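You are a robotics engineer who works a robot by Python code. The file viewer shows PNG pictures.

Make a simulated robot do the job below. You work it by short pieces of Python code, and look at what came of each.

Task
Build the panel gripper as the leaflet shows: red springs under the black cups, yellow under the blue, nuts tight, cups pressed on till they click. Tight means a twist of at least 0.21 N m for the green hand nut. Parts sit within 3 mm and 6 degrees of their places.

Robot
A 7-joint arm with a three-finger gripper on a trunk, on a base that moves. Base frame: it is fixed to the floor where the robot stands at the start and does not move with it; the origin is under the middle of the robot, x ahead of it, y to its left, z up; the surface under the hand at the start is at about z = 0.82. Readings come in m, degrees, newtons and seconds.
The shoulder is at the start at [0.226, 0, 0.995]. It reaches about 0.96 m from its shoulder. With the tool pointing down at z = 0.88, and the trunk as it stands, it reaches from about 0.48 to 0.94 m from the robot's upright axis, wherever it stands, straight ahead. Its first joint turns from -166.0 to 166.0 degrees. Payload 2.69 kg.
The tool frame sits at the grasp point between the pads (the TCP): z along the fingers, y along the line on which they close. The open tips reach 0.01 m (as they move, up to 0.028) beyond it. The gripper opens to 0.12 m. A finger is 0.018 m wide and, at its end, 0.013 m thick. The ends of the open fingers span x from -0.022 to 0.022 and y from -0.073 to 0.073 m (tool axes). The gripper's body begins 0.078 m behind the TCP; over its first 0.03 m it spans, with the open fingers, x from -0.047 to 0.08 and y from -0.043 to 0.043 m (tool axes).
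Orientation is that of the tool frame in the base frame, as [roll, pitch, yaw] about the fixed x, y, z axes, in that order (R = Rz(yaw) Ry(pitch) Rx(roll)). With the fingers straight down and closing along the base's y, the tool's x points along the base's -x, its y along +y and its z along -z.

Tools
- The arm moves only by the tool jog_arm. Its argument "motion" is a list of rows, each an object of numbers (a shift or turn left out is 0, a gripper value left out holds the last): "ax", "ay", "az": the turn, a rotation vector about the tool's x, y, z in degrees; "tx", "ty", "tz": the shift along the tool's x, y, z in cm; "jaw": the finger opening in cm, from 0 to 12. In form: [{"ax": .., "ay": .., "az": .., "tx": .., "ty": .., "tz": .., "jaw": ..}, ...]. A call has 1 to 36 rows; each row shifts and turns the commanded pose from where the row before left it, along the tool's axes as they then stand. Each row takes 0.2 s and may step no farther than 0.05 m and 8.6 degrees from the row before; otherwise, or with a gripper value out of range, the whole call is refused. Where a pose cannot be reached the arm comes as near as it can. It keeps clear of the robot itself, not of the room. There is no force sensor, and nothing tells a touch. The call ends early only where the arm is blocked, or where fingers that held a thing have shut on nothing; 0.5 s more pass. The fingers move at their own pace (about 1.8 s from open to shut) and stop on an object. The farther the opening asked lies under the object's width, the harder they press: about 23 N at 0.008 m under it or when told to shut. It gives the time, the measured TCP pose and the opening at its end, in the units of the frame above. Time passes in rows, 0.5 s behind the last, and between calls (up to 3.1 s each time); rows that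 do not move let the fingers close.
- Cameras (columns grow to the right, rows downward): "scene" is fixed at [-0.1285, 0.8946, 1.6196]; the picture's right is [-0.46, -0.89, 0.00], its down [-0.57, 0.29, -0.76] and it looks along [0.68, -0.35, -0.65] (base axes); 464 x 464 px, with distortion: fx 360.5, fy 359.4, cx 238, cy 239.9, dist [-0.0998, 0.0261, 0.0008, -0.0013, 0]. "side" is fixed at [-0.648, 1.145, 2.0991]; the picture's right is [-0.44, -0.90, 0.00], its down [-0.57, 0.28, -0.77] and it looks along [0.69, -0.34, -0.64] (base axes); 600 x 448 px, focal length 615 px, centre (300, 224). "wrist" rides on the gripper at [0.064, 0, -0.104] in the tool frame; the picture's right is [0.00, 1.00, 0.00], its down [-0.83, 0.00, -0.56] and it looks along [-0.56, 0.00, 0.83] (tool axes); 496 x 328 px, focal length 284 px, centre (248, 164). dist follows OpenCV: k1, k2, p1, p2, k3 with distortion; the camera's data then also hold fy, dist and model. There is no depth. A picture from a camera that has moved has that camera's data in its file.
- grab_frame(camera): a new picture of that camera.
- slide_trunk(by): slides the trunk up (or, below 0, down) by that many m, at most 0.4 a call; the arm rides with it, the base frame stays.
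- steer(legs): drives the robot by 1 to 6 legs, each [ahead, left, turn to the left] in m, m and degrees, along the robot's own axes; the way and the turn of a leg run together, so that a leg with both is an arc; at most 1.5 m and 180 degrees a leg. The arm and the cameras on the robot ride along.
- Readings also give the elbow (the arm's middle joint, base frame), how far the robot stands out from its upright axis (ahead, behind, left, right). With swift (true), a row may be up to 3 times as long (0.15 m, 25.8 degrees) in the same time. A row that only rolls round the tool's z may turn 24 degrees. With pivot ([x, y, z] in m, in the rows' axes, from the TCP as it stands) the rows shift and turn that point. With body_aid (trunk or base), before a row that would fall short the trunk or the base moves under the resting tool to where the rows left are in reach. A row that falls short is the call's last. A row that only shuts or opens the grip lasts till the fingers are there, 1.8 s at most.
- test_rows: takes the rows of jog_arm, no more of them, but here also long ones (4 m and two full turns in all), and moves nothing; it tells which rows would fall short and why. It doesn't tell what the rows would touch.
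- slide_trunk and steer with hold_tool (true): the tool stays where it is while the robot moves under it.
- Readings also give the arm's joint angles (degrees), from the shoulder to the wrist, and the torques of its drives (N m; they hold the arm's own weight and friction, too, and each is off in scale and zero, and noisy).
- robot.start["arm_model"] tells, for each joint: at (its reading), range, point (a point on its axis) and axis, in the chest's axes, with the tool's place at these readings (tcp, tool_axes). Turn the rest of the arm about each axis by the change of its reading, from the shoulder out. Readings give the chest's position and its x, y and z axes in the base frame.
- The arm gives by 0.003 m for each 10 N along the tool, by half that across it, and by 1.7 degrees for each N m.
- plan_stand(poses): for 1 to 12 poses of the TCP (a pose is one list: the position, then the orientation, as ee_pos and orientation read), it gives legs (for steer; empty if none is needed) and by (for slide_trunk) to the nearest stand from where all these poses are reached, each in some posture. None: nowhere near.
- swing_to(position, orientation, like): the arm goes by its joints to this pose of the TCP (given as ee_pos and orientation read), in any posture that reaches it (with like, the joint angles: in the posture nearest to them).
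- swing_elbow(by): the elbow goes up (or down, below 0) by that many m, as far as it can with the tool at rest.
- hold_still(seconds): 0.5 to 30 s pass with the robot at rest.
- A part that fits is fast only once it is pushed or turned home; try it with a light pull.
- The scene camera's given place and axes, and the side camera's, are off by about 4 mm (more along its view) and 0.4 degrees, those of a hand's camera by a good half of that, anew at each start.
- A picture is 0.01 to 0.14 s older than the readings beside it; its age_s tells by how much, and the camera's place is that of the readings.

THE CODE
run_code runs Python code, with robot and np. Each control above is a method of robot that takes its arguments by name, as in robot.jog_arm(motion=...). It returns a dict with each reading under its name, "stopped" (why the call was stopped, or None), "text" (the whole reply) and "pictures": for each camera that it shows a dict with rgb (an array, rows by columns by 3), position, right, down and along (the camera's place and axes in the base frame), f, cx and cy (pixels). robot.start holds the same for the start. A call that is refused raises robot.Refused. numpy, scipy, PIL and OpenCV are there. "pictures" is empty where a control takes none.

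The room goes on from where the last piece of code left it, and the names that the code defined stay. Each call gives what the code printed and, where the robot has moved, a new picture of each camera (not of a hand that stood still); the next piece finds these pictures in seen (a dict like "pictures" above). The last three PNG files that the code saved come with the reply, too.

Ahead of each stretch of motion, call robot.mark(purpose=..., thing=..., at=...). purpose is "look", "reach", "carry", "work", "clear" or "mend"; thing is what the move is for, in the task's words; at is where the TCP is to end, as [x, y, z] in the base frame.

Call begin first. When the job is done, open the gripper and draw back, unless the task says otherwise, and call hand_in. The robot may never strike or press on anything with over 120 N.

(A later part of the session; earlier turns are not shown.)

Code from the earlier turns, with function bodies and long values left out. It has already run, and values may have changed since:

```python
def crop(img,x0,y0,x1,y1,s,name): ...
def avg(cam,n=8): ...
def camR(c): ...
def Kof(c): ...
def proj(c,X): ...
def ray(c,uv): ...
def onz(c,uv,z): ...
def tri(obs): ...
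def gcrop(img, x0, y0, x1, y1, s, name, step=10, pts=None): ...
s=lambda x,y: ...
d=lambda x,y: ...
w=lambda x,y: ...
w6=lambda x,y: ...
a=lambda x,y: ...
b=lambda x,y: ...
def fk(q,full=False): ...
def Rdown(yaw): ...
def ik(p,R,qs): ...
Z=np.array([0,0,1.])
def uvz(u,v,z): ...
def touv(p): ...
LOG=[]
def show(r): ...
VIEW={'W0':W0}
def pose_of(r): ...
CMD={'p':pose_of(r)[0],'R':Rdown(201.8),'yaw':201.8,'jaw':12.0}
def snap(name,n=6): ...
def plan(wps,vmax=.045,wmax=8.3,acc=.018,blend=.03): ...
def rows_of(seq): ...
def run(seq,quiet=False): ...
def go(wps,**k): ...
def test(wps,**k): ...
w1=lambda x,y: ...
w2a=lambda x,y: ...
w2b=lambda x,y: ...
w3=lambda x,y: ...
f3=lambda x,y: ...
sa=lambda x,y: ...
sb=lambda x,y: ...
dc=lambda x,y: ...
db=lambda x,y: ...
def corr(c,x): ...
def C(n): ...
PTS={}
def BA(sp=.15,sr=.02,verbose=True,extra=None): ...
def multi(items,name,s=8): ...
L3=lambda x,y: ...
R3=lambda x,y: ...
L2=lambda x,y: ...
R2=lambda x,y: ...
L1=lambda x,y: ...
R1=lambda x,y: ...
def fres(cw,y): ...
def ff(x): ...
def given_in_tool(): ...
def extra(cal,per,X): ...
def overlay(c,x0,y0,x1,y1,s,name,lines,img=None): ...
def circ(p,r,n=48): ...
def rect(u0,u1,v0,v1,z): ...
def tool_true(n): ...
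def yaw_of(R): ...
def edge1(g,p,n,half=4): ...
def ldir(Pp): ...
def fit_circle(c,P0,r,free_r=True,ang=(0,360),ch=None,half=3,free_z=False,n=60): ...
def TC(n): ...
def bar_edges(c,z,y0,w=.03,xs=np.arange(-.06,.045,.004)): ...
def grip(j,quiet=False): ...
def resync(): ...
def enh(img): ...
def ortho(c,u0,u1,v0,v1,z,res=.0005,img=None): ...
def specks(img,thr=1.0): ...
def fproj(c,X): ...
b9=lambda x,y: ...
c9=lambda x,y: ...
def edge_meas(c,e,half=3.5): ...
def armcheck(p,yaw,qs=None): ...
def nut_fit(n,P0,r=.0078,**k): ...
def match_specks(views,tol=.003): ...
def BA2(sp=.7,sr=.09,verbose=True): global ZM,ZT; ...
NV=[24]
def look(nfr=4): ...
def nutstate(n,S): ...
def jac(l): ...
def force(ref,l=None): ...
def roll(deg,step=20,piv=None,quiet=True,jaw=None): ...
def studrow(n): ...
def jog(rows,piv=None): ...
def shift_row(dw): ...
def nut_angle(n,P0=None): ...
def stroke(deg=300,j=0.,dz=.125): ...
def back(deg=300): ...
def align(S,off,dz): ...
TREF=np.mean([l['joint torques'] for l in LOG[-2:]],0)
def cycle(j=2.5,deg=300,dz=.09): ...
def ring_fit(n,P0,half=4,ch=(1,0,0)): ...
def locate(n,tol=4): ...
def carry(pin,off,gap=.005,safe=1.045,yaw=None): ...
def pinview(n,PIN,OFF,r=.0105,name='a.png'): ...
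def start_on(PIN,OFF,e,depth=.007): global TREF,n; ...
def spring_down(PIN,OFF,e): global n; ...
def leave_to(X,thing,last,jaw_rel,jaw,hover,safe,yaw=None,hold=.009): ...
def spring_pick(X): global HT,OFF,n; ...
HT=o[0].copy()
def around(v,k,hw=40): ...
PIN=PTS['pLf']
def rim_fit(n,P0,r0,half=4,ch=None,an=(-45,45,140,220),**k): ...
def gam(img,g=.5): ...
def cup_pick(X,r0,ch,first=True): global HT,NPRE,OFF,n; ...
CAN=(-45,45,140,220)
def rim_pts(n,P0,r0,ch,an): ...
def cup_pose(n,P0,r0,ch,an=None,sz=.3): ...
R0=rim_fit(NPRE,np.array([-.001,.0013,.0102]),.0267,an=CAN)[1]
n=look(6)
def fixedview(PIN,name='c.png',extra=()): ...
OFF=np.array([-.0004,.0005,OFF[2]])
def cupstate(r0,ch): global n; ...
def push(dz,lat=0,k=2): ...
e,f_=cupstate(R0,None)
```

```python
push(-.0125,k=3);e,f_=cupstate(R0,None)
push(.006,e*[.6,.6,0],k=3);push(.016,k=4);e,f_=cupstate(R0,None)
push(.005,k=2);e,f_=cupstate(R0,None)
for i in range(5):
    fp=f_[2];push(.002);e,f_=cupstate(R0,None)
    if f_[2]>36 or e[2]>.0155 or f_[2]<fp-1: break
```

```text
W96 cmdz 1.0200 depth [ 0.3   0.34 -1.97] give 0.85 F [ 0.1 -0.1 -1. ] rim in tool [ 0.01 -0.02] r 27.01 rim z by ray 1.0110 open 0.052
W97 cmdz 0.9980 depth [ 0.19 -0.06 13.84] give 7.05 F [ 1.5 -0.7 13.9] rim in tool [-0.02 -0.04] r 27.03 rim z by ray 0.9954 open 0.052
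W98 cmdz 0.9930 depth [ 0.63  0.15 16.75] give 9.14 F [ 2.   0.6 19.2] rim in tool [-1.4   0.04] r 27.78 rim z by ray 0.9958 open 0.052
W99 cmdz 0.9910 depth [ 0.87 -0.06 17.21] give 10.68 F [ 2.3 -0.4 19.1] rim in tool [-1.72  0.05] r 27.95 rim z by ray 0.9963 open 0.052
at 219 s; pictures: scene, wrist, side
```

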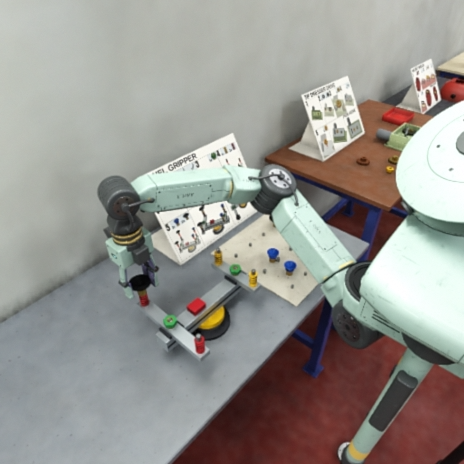

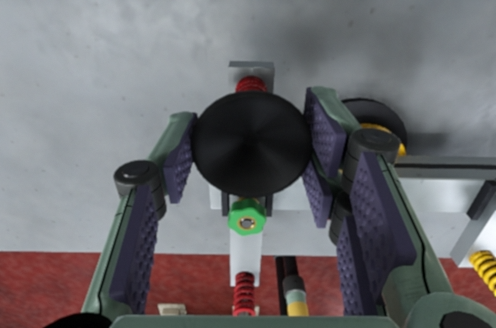

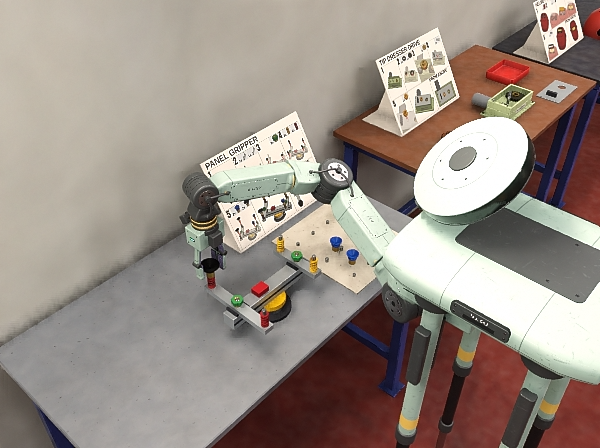

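```python
push(-.0103,k=4);e,f_=cupstate(R0,None)
push(-.002,k=2);e,f_=cupstate(R0,None)
```

```text
W100 cmdz 1.0013 depth [ 0.93 -0.11 16.7 ] give 0.89 F [ 0.5 -0.6 -1.2] rim in tool [-1.99  0.03] r 28.07 rim z by ray 0.9969 open 0.052
W101 cmdz 1.0033 depth [ 0.57 -0.41 14.05] give 1.53 F [-0.7 -0.2 -0.7] rim in tool [-1.92  0.08] r 28.03 rim z by ray 0.9989 open 0.052
at 221 s; pictures: scene, wrist, side
```

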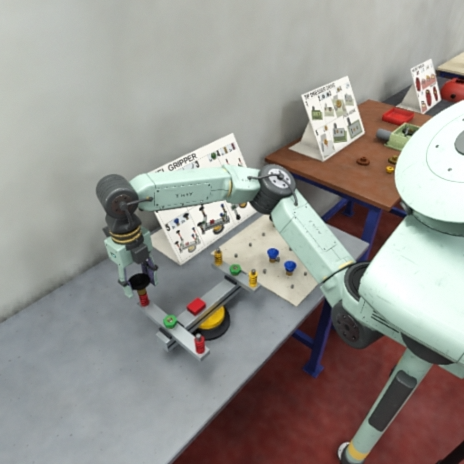

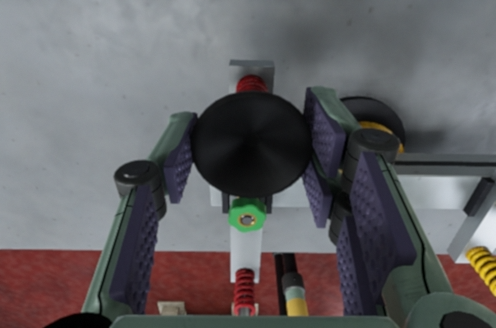

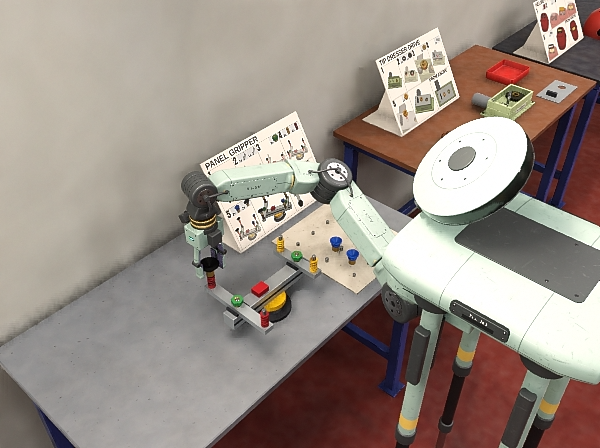

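```python
robot.mark(purpose='work',thing='black cup',at=list(np.r_[PIN[:2],1.0]))
push(-.028,k=4)
HT=np.array([-.0003,.0005,.0058]);OFF=HT+[0,0,.0365];e,f_=cupstate(R0,None);print(cup_pose(n,HT,R0,None,sz=2))
push(-e[2]-.004,e*[.8,.8,0],k=3);e,f_=cupstate(R0,None)
push(-e[2]+.0115,e*[.7,.7,0],k=10);e,f_=cupstate(R0,None)
for i in range(8):
    push(.001 if i<4 else .002,k=2);e,f_=cupstate(R0,None)
    if f_[2]>14: break
```

```text
W102 cmdz 1.0313 depth [  0.82   0.59 -18.15] give 1.78 F [ 0.2  0.2 -0.5] rim in tool [0.55 0.08] r 27.04 rim z by ray 1.0278 open 0.052
[ 0.31  0.58  5.92 -1.16  0.06]
W103 cmdz 1.0172 depth [-0.86 -0.45 -5.15] give 2.93 F [-0.2 -0.1 -0.5] rim in tool [0.52 0.04] r 27.08 rim z by ray 1.0119 open 0.052
W104 cmdz 1.0005 depth [ 0.16 -0.34 12.16] give 2.27 F [-2.2 -2.2  1.9] rim in tool [0.41 0.1 ] r 27.13 rim z by ray 0.9964 open 0.052
W105 cmdz 0.9995 depth [ 0.44 -0.64 13.79] give 1.64 F [-1.8 -2.4  2.4] rim in tool [0.41 0.1 ] r 27.13 rim z by ray 0.9954 open 0.052
W106 cmdz 0.9985 depth [ 0.37 -0.68 13.75] give 2.68 F [-1.9 -3.1  3. ] rim in tool [0.4  0.06] r 27.16 rim z by ray 0.9952 open 0.052
W107 cmdz 0.9975 depth [ 0.33 -0.69 13.79] give 3.64 F [-2.  -3.1  4.4] rim in tool [0.38 0.1 ] r 27.16 rim z by ray 0.9952 open 0.052
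W108 cmdz 0.9965 depth [ 0.48 -0.71 13.69] give 4.74 F [ 0.1 -1.2  5.5] rim in tool [0.39 0.12] r 27.15 rim z by ray 0.9957 open 0.052
W109 cmdz 0.9945 depth [ 0.49 -0.78 13.88] give 6.55 F [-0.8 -2.9 12.2] rim in tool [0.39 0.12] r 27.14 rim z by ray 0.9956 open 0.052
W110 cmdz 0.9925 depth [ 0.56 -0.74 13.81] give 8.63 F [-0.1 -0.7 16. ] rim in tool [0.39 0.11] r 27.14 rim z by ray 0.9958 open 0.052
at 229 s; pictures: scene, wrist, side
```

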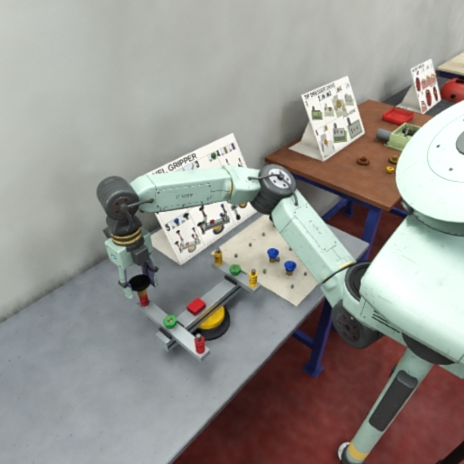

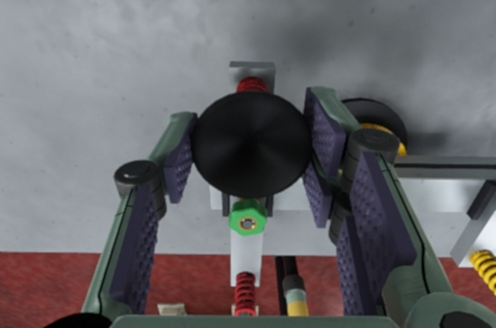

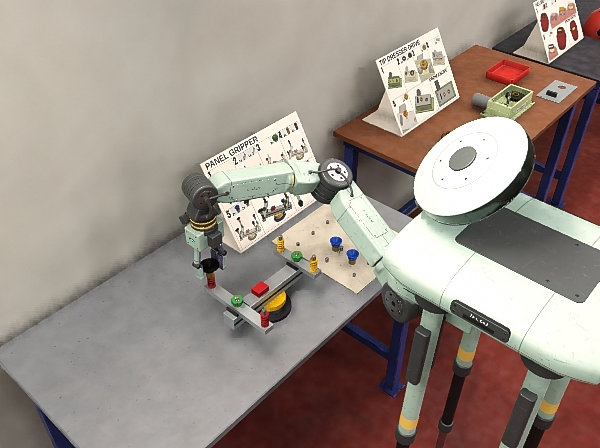

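```python
push(-.007,uvz(0,-.0002,0),k=4);e,f_=cupstate(R0,None)
for i in range(4):
    push(-.001,k=1);e,f_=cupstate(R0,None)
    if e[2]<.0128 or f_[2]<-6: break
```

```text
W111 cmdz 0.9995 depth [ 0.5  -0.78 13.84] give 1.59 F [ 0.4 -0.4  1.8] rim in tool [0.39 0.1 ] r 27.12 rim z by ray 0.9956 open 0.052
W112 cmdz 1.0005 depth [ 0.48 -0.85 13.76] give 0.68 F [ 0.6  0.2 -0.3] rim in tool [0.42 0.12] r 27.13 rim z by ray 0.9955 open 0.052
W113 cmdz 1.0015 depth [ 0.61 -0.63 12.94] give 0.49 F [ 0.2  0.2 -1.3] rim in tool [0.42 0.09] r 27.13 rim z by ray 0.9965 open 0.052
W114 cmdz 1.0025 depth [ 0.46 -0.71 12.34] give 0.09 F [ 0.3  0.1 -0.9] rim in tool [0.39 0.11] r 27.13 rim z by ray 0.9968 open 0.052
at 231 s; pictures: scene, wrist, side
```

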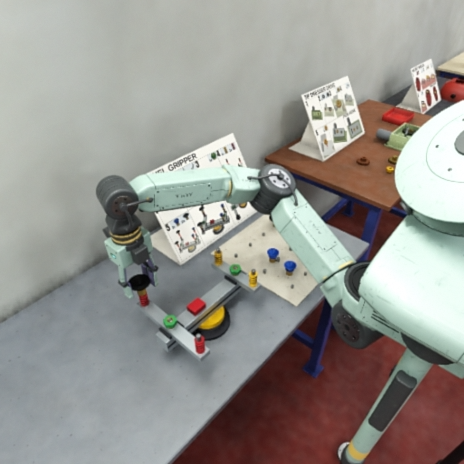

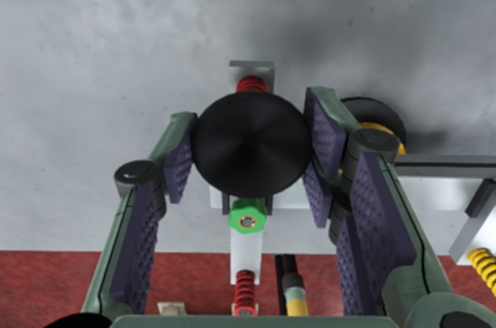

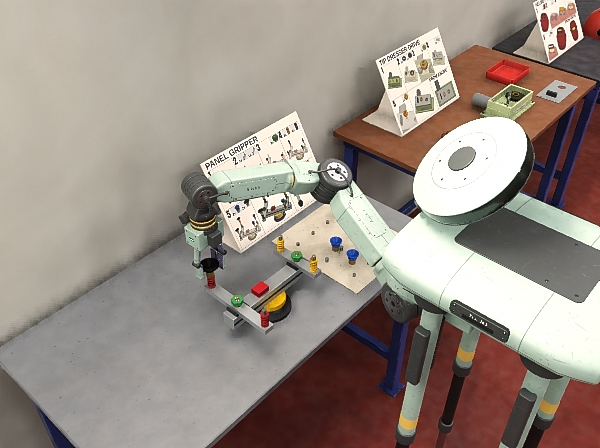

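```python
for i in range(8):
    push(-.0013,k=1);e,f_=cupstate(R0,None)
    if e[2]<.003 or f_[2]<-3.5 or (tool_true(n)[0]-CMD['p'])[2]<-.0008: break
```

```text
W115 cmdz 1.0038 depth [ 0.5  -0.71 11.32] give -0.18 F [ 0.5  0.  -0.9] rim in tool [0.43 0.08] r 27.12 rim z by ray 0.9979 open 0.052
W116 cmdz 1.0051 depth [ 0.51 -0.77  9.68] give 0.15 F [ 0.5  0.2 -1. ] rim in tool [0.42 0.08] r 27.13 rim z by ray 0.9995 open 0.052
W117 cmdz 1.0064 depth [ 0.24 -0.61  8.86] give -0.33 F [ 0.3  0.1 -1.1] rim in tool [0.4  0.12] r 27.13 rim z by ray 0.9999 open 0.052
W118 cmdz 1.0077 depth [ 0.38 -0.61  6.86] give 0.38 F [ 0.4 -0.2 -0.7] rim in tool [0.45 0.1 ] r 27.14 rim z by ray 1.0021 open 0.052
W119 cmdz 1.0090 depth [ 0.37 -0.64  5.71] give 0.22 F [ 0.1  0.2 -2. ] rim in tool [0.43 0.13] r 27.11 rim z by ray 1.0032 open 0.052
W120 cmdz 1.0103 depth [ 0.27 -0.67  3.77] give 0.86 F [-0.1 -0.3 -0.7] rim in tool [0.43 0.09] r 27.12 rim z by ray 1.0050 open 0.052
W121 cmdz 1.0116 depth [ 0.13 -0.9   1.86] give 1.47 F [ 0.5  0.  -0.9] rim in tool [0.48 0.09] r 27.14 rim z by ray 1.0066 open 0.052
at 234 s; pictures: scene, wrist, side
```

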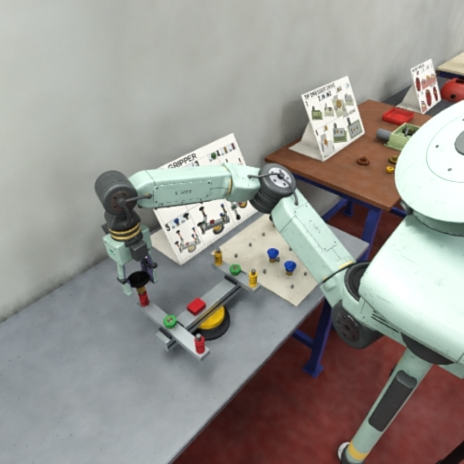

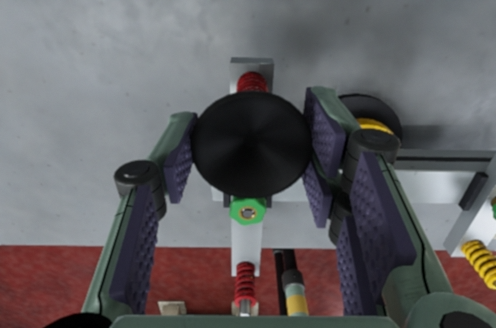

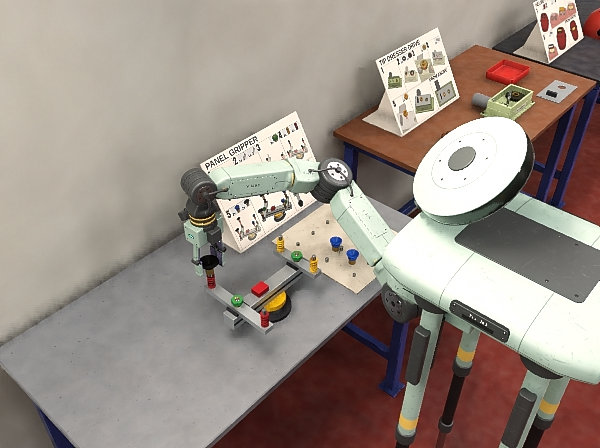

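```python
push(-.008,k=2);push(.0085,e*[.5,.5,0],k=3);push(.0118,k=4);e,f_=cupstate(R0,None)
grip(6.4,True);e,f_=cupstate(R0,None)
p,R=tool_true(n);ctr=CMD['p']+(PIN-p)*[1,1,0];ctr[2]=CMD['p'][2]+(.996+.030+.006-p[2])
go([(ctr,None,None,.015)],acc=.01);grip(3.8,True)
n=look();p,R=tool_true(n);print(touv(PIN-p)*1000,(p-CMD['p'])[2]);TREF=np.mean([l['joint torques'] for l in LOG[-2:]],0)
gcrop(gam(VIEW[n]['rgb']),170,50,330,210,6,'a.png');fixedview(PIN)
```

```text
W122 cmdz 0.9993 depth [-0.23 -0.41 12.82] give 2.81 F [-1.8 -0.8  2.8] rim in tool [0.32 0.03] r 27.26 rim z by ray 0.9952 open 0.052
W123 cmdz 0.9993 depth [-1.81 -0.42 14.64] give 0.99 F [ 0.3 -0.1 -0.5] rim in tool [-2.39  0.19] r 27.27 rim z by ray 0.9953 open 0.0638
t 238.7 stopped None pos [0.501, 0.8327, 1.0326] ori [180.0, 0.1, 22.4] open 0.0638
  q [17.1, 117.3, -78.3, 82.9, -63.4, 103.7, 71.3] tau [-0.65, 18.27, 9.43, -3.55, -0.03, 0.03, -0.13] elbow [0.491, 0.4875, 1.167] base [-0.0318, 0.3351, 21.8] chest [0.087, 0.3879, 0.9944]
  rows 3 cmd uv [0.7758 0.5842 1.031 ] err mm(uvz) [0.6 0.2 1.6] deg [-0.04  0.09  0.4 ]
W124 specks 74 per [ 0.17 -0.17 -0.57 -0.01 -0.03  0.08] med 0.16
[  1.1889   1.1328 -58.9678] 0.0006039087015772271
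at 239 s; pictures: scene, wrist, side, a.png, c.png
```

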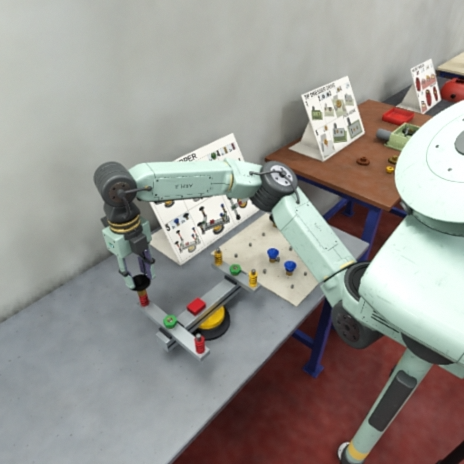

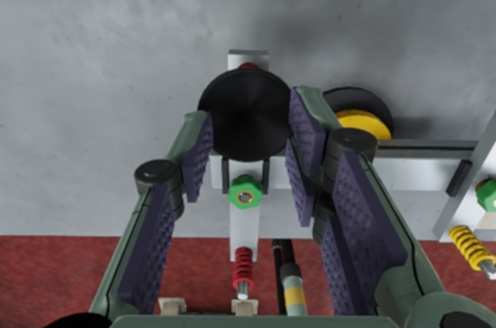

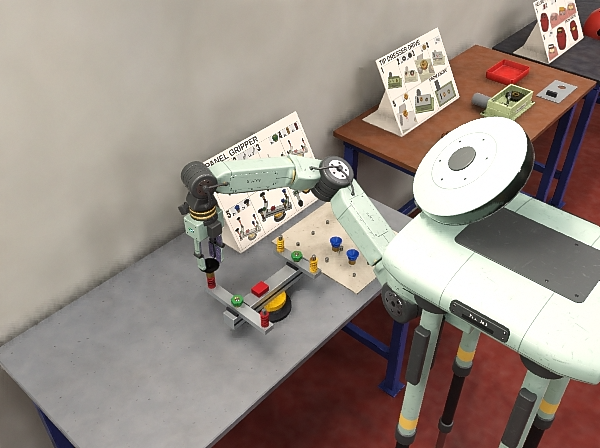

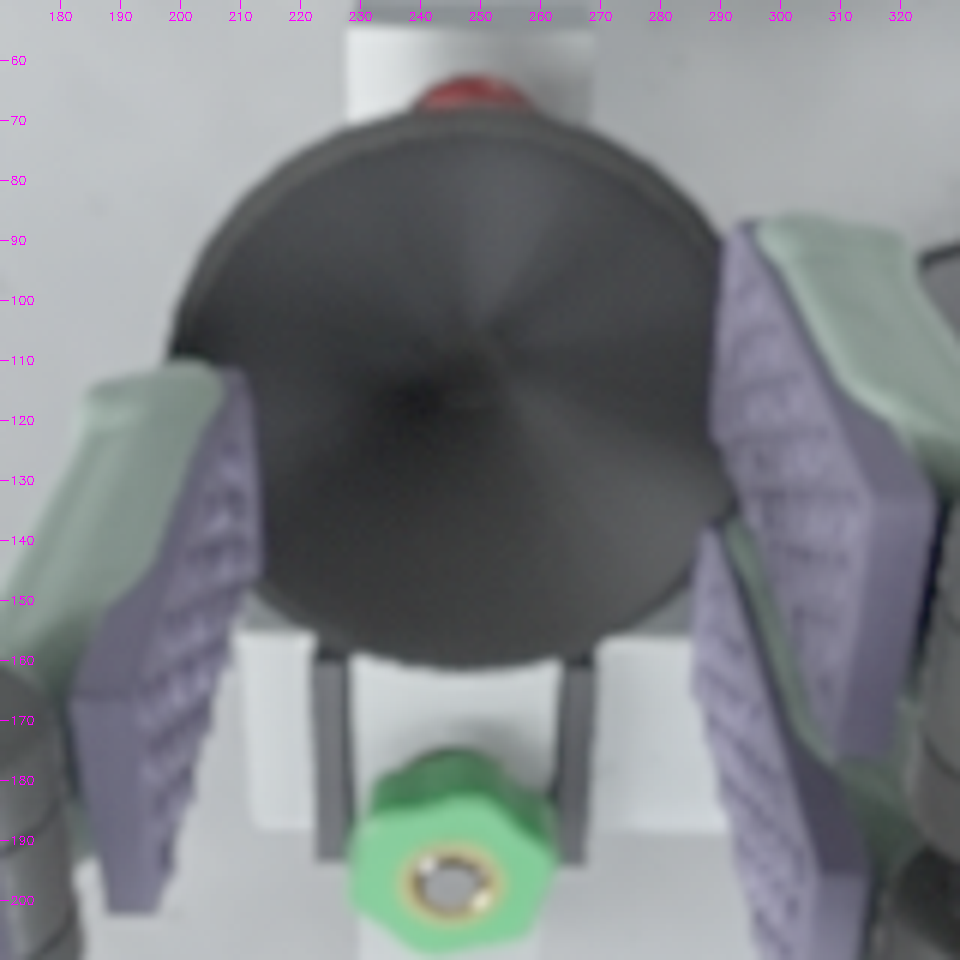

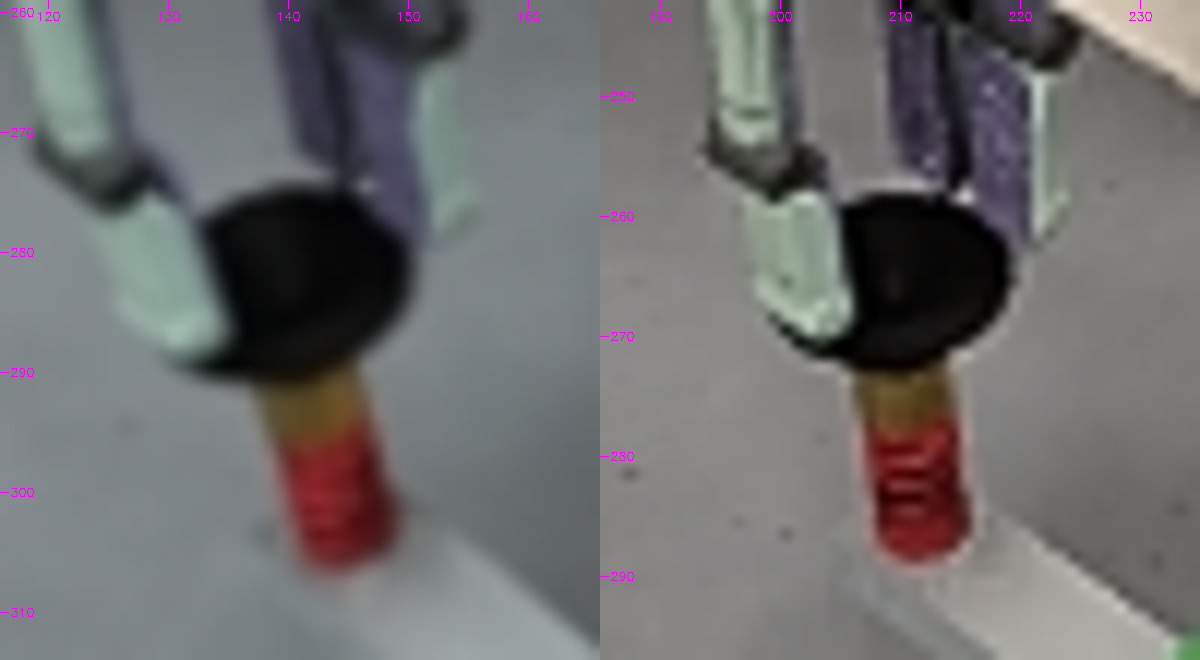

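```python
print(cup_pose(n,R.T@(np.r_[PIN[:2],.9954]-p),R0,None,sz=2),R.T@(PIN-p))
HT=np.array([0,0,.030]);OFF=HT+[0,0,.0365]
push(.007,(PIN-p)*[1,1,0],k=3);e,f_=cupstate(R0,None)
push(.005,k=3);e,f_=cupstate(R0,None);d0=e[2]
for i in range(6):
    fp=f_[2];push(.002,k=2);e,f_=cupstate(R0,None)
    if f_[2]>38 or e[2]>d0+.0008 or f_[2]<fp-1: break
gcrop(gam(VIEW[n]['rgb']),170,50,330,210,6,'a.png');fixedview(PIN)
```

```text
[ 1.71 -1.25 35.1   0.75 -0.13] [ 0.0012 -0.0011  0.059 ]
W125 cmdz 1.0240 depth [ 0.71 -0.67 13.56] give 1.57 F [-0.1 -0.2  0. ] rim in tool [0.95 0.4 ] r 26.88 rim z by ray 0.9950 open 0.0379
W126 cmdz 1.0190 depth [ 0.93 -0.51 13.9 ] give 6.24 F [ 1.1 -0.7 12.1] rim in tool [0.72 0.37] r 27.00 rim z by ray 0.9959 open 0.0379
W127 cmdz 1.0170 depth [ 1.17 -0.43 14.04] give 8.09 F [ 2.  -0.7 16.4] rim in tool [0.71 0.39] r 27.01 rim z by ray 0.9965 open 0.0379
W128 cmdz 1.0150 depth [ 1.22 -0.36 14.14] give 10.00 F [ 1.9 -1.6 18.9] rim in tool [0.66 0.27] r 27.03 rim z by ray 0.9967 open 0.0384
W129 cmdz 1.0130 depth [ 1.36 -0.29 14.21] give 11.92 F [ 3.1 -1.2 24.2] rim in tool [0.62 0.19] r 27.02 rim z by ray 0.9971 open 0.0384
W130 cmdz 1.0110 depth [ 1.38 -0.37 14.17] give 13.96 F [ 2.8 -1.4 26.1] rim in tool [0.59 0.19] r 27.03 rim z by ray 0.9974 open 0.0389
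W131 cmdz 1.0090 depth [ 1.25 -0.34 14.34] give 15.80 F [ 1.7 -1.6 30.4] rim in tool [0.59 0.22] r 27.05 rim z by ray 0.9969 open 0.0389
W132 cmdz 1.0070 depth [ 1.36 -0.27 14.4 ] give 17.73 F [ 1.9 -1.2 35.2] rim in tool [0.55 0.12] r 27.05 rim z by ray 0.9972 open 0.0395
at 245 s; pictures: scene, wrist, side, a.png, c.png
```

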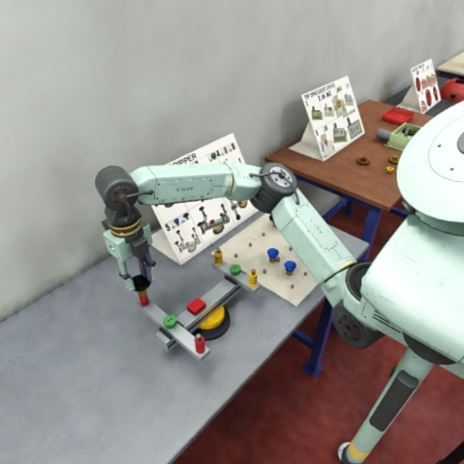

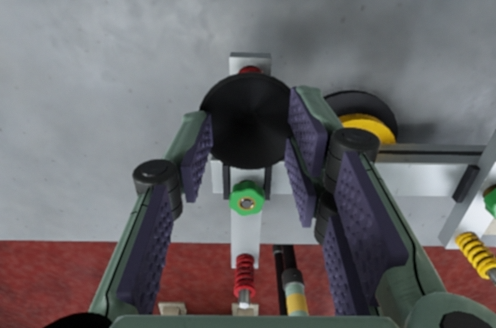

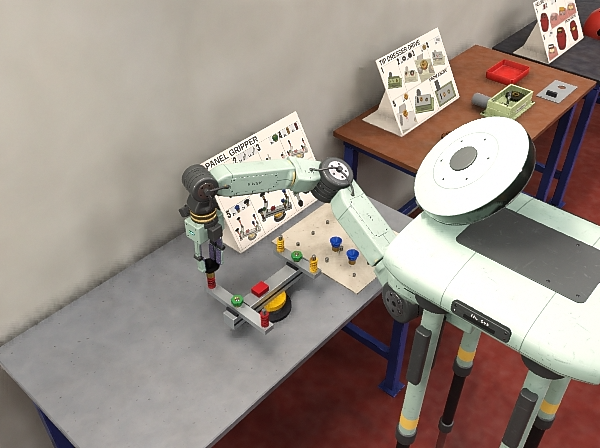

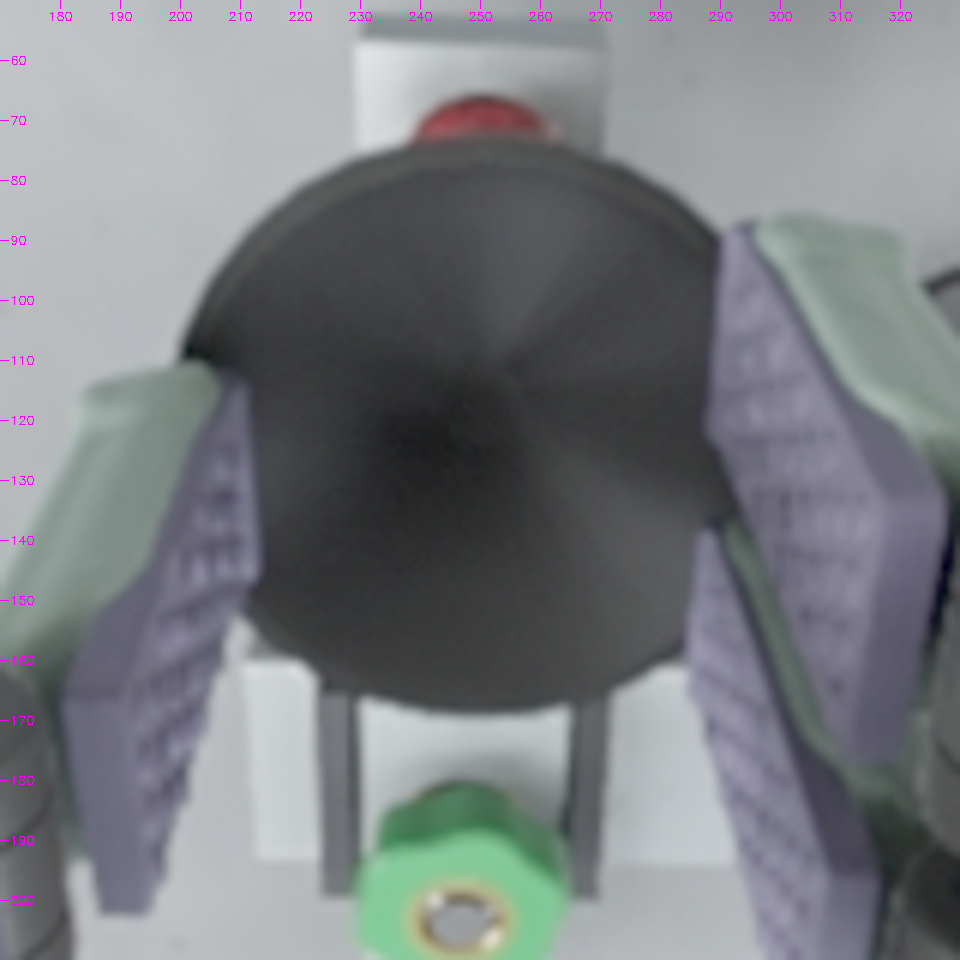

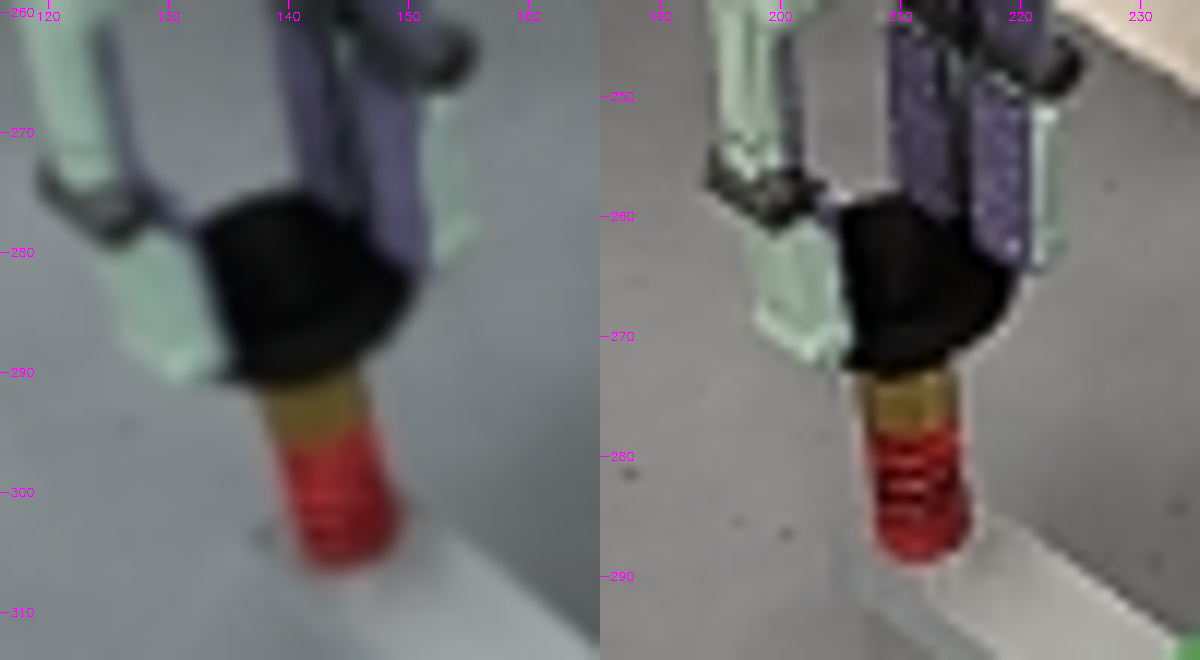

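```python
push(-.021,k=4);grip(6.4,True)
push(.023,k=4);HT=np.array([0,.0005,.011]);OFF=HT+[0,0,.0365];e,f_=cupstate(R0,None);TREF=np.array(LOG[-1]['joint torques'])
p,R=tool_true(n);print(cup_pose(n,R.T@(np.r_[PIN[:2],.9954]-p),R0,None,sz=2),R.T@(PIN-p))
run([(CMD['p']+e*[.7,.7,0],CMD['yaw'],0.)]*3,True);e,f_=cupstate(R0,None);d0=e[2]
for i in range(5):
    push(-.0012,k=1);e,f_=cupstate(R0,None)
    if e[2]<d0-.001 or f_[2]<-5: break
```

```text
W133 cmdz 1.0050 depth [ 0.4  -0.31 13.73] give 1.41 F [-0.1 -0.3 -0.1] rim in tool [0.28 0.06] r 27.03 rim z by ray 0.9955 open 0.0642
[ 0.13  0.56 11.63 -1.86 -0.08] [0.0004 0.0008 0.0338]
W134 cmdz 1.0050 depth [-0.16  0.4  13.57] give 1.57 F [-0.   0.3 -0.3] rim in tool [-0.39  0.03] r 27.06 rim z by ray 0.9959 open 0.0523
W135 cmdz 1.0062 depth [ 0.04 -0.1  12.95] give 0.99 F [-1.4 -1.1 -1.1] rim in tool [-0.37  0.02] r 27.02 rim z by ray 0.9968 open 0.0523
W136 cmdz 1.0074 depth [-0.13 -0.26 12.34] give 0.40 F [ 0.3 -0.4 -1.9] rim in tool [-0.39  0.04] r 27.03 rim z by ray 0.9972 open 0.0523
at 250 s; pictures: scene, wrist, side
```

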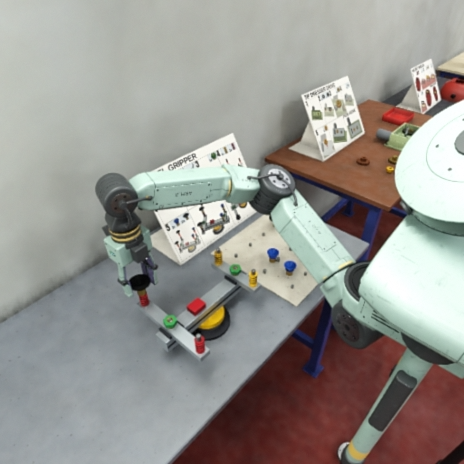

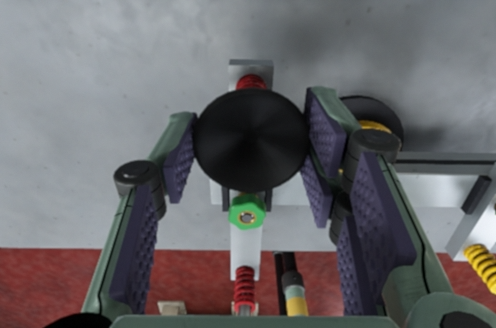

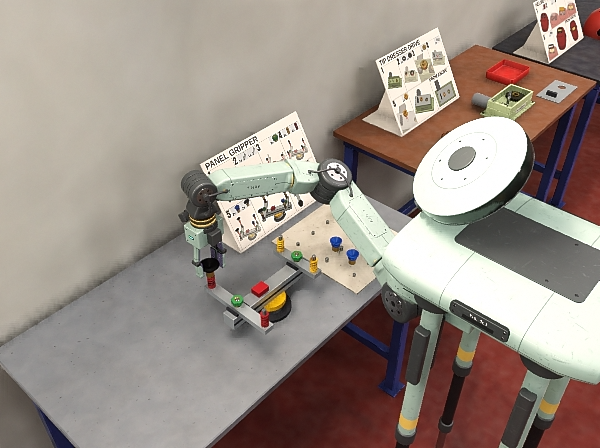

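```python
HT=np.array([-.0003,.0005,.011]);OFF=HT+[0,0,.0365]
push(-.042,k=4);push(.026,k=3);e,f_=cupstate(R0,None)
push(-e[2]+.006,e*[.7,.7,0],k=5);e,f_=cupstate(R0,None);NA_=n
DA=avg('side',10);SA=avg('scene',10)
grip(6.4,True);e,f_=cupstate(R0,None)
p,R=tool_true(n)
for zz in(.9954,.998,1.002): print(zz,rim_fit(n,R.T@(np.r_[PIN[:2],zz]-p),R0,6,an=(-60,60,120,240)),R.T@(PIN-p))
multi([(gam(VIEW[k]['rgb']),175,55,325,215) for k in(NA_,n)],'b.png',5);fixedview(PIN)
```

```text
W137 cmdz 1.0234 depth [ 0.24  0.95 -4.17] give 0.91 F [ 0.2 -0.   1. ] rim in tool [-0.12  0.04] r 27.07 rim z by ray 1.0139 open 0.0523
W138 cmdz 1.0132 depth [ 0.2  -0.29  6.01] give 0.90 F [ 1.  -1.1  0.2] rim in tool [-0.03  0.01] r 27.01 rim z by ray 1.0035 open 0.0523
W139 cmdz 1.0132 depth [ 1.13 -1.43  6.32] give 0.59 F [-0.   0.3 -0.4] rim in tool [ 0.48 -1.22] r 27.07 rim z by ray 1.0040 open 0.0646
0.9954 (array([0.0006, 0.0014, 0.0184]), np.float64(0.026944307897490798), np.float64(0.09127530670049143)) [0.0008 0.0019 0.0412]
0.998 (array([0.002 , 0.0014, 0.0158]), np.float64(0.02636357967534371), np.float64(0.08938130126034775)) [0.0008 0.0019 0.0412]
1.002 (array([0.0041, 0.0013, 0.0118]), np.float64(0.025461990461461068), np.float64(0.08509714731149906)) [0.0008 0.0019 0.0412]
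at 254 s; pictures: scene, wrist, side, b.png, c.png
```

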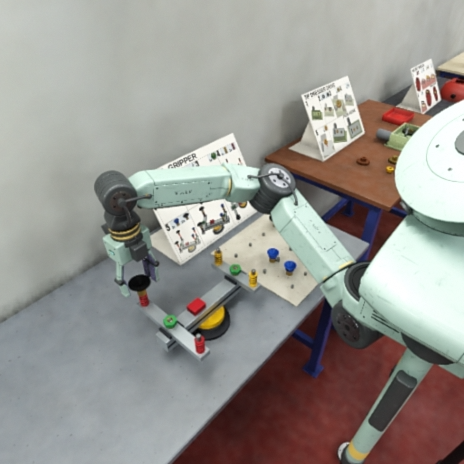

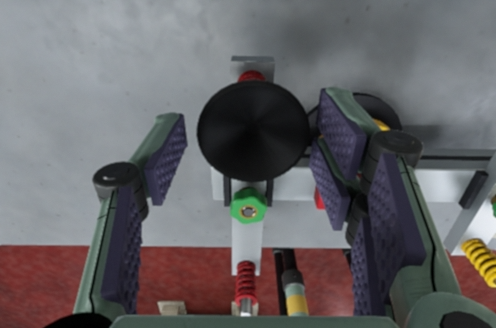

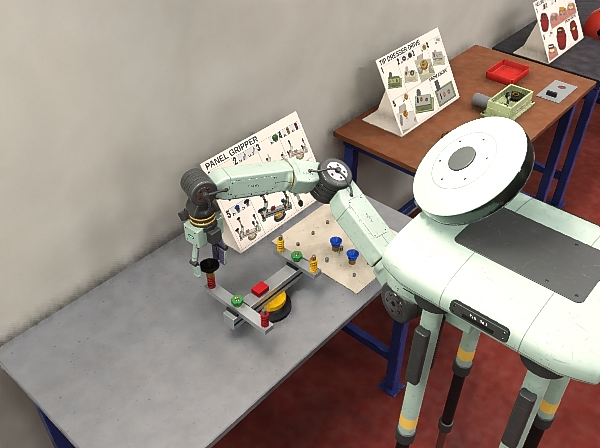

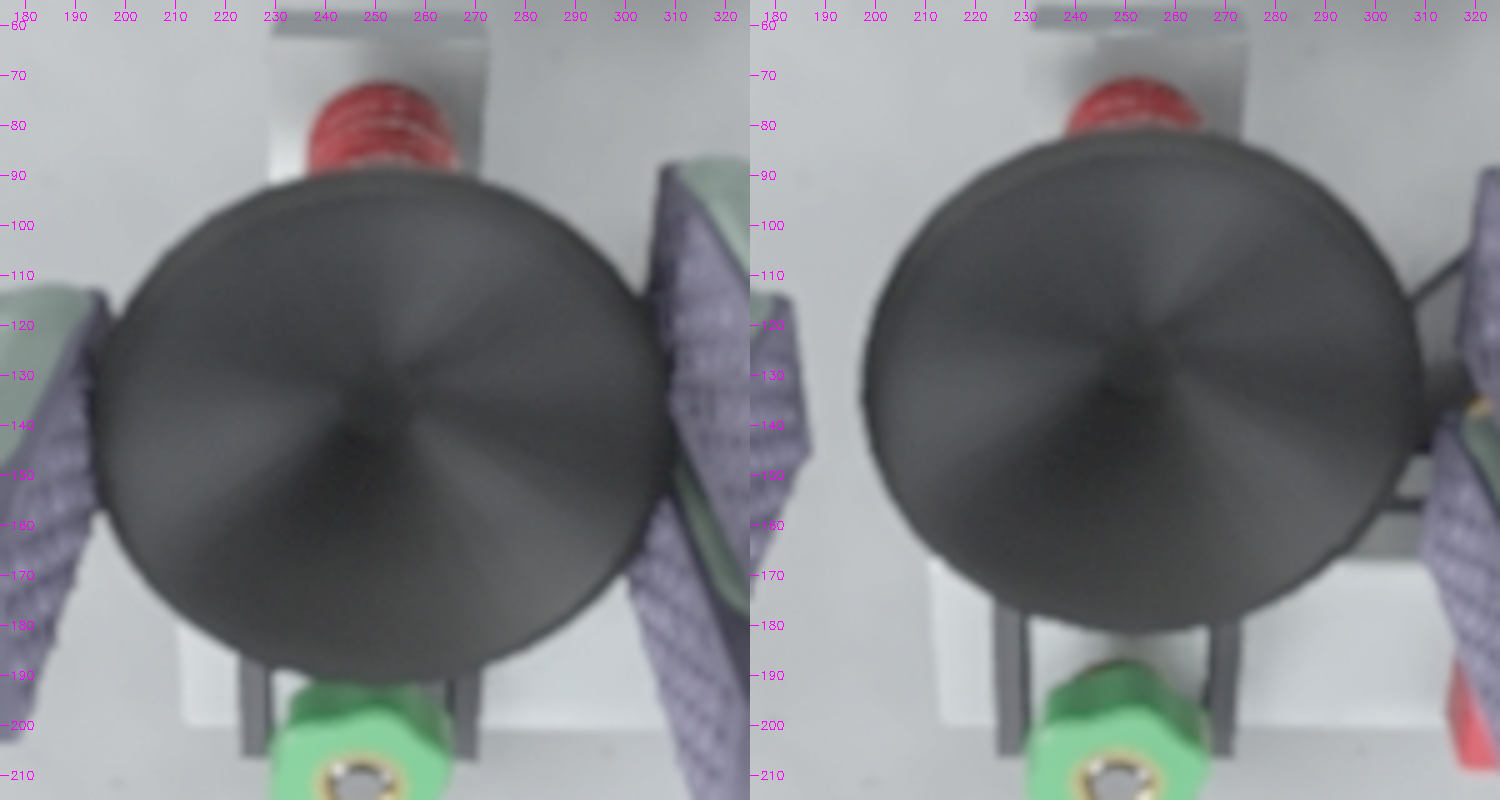

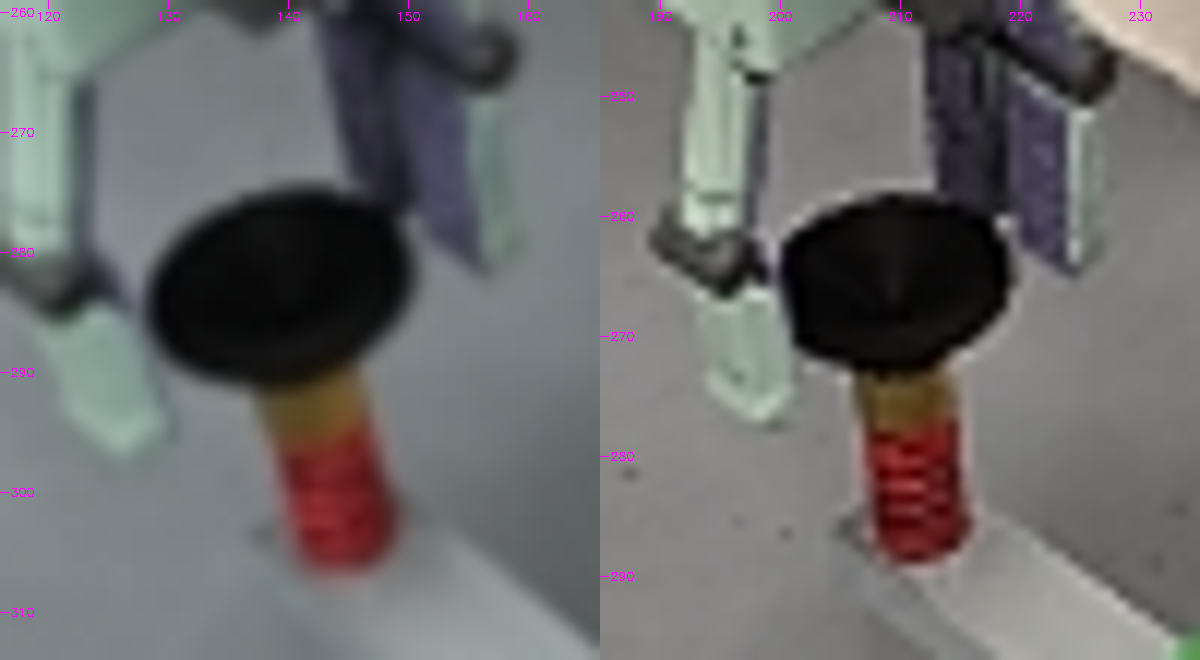

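```python
X=PTS['blk2'];PIN=PTS['pLn']
up=CMD['p'].copy();up[2]=1.05
robot.mark(purpose='reach',thing='second black cup',at=list(X+Z*.01))
go([(up,None,6.4),(np.r_[X[:2],1.02],None,6.7),(X+Z*.045,None,None,.03)],vmax=.042,blend=.02)
cup_pick(X,.0266,None)
print(cup_pose(NPRE,HT,R0,None),cup_pose(n,HT,R0,None))
robot.mark(purpose='carry',thing='second black cup',at=list(np.r_[PIN[:2],.958+OFF[2]]))
BIAS=uvz(-.001,-.0008,.0013)
carry(PIN,OFF);n=look(6);print(cup_pose(n,HT,R0,None));e=pinview(n,PIN,OFF,.01)
p,R=tool_true(n);fixedview(PIN,extra=[circ(p+R@OFF,.01)])
```

```text
t 258.8 stopped None pos [0.7206, 0.3063, 0.9077] ori [-179.8, 0.0, 22.4] open 0.0673
  q [78.4, 102.2, -81.3, 86.0, -78.0, 99.4, 8.9] tau [0.19, 20.47, 11.2, -1.5, -0.08, -0.14, -0.05] elbow [0.4013, 0.1517, 1.0772] base [-0.0318, 0.3351, 21.8] chest [0.0847, 0.3866, 0.9958]
  rows 20 cmd uv [0.7823 0.013  0.9066] err mm(uvz) [0.6 1.1 1.1] deg [0.19 0.08 0.4 ]
W140 specks 47 per [ 0.46  1.02 -0.28 -0.05 -0.05 -0.06] med 0.22
[0.0004 0.     0.0458] (array([0.0013, 0.0001, 0.0458]), np.float64(0.026636859722703965), np.float64(0.0616186879070571))
t 260.0 stopped None pos [0.7213, 0.3068, 0.8706] ori [-179.8, 0.0, 22.4] open 0.0673
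  q [78.8, 99.7, -83.7, 87.8, -80.2, 96.7, 9.5] tau [-0.15, 19.96, 10.9, -0.83, -0.11, -0.15, -0.07] elbow [0.401, 0.1451, 1.0623] base [-0.0318, 0.3351, 21.8] chest [0.0847, 0.3866, 0.9958]
  rows 4 cmd uv [0.7835 0.0132 0.8708] err mm(uvz) [ 0.2  1.  -0.2] deg [0.19 0.08 0.4 ]
W141 specks 30 per [ 0.2   0.11 -1.18 -0.04  0.02 -0.09] med 0.25
[-0.0009  0.0006  0.011 ] (array([-0.0001,  0.0008,  0.011 ]), np.float64(0.026757313155709273), np.float64(0.045114651399658784))
open 0.0524
W142 specks 29 per [ 0.45  0.27 -0.79 -0.03  0.01 -0.07] med 0.19
(array([0.0004, 0.0005, 0.0109]), np.float64(0.026847134509671067), np.float64(0.06057827178091932))
[ 0.06  0.63 10.85  0.01  0.53] [ 0.47  0.38 10.92 -0.18  0.72]
t 266.5 stopped None pos [0.312, 0.76, 1.0261] ori [179.9, 0.1, 22.3] open 0.0524
  q [21.4, 117.5, -62.8, 114.4, -53.2, 100.3, 102.7] tau [0.02, 12.28, 8.56, -4.64, -0.13, -0.12, -0.12] elbow [0.492, 0.4569, 1.176] base [-0.0318, 0.3351, 21.8] chest [0.0847, 0.3866, 0.9955]
  rows 23 cmd uv [0.5768 0.5888 1.0237] err mm(uvz) [-2.8 -1.1  2.4] deg [-0.13  0.05  0.3 ]
W143 specks 39 per [ 0.21  0.64 -0.98 -0.03 -0.03  0.06] med 0.13
[ 0.69  0.53 10.83 -0.94  0.31]
pin-part mm [ 1.84 -0.34 -5.61] tool-cmd [-2.82 -0.34  1.91]
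at 266 s; pictures: scene, wrist, side, b.png, a.png, c.png
```

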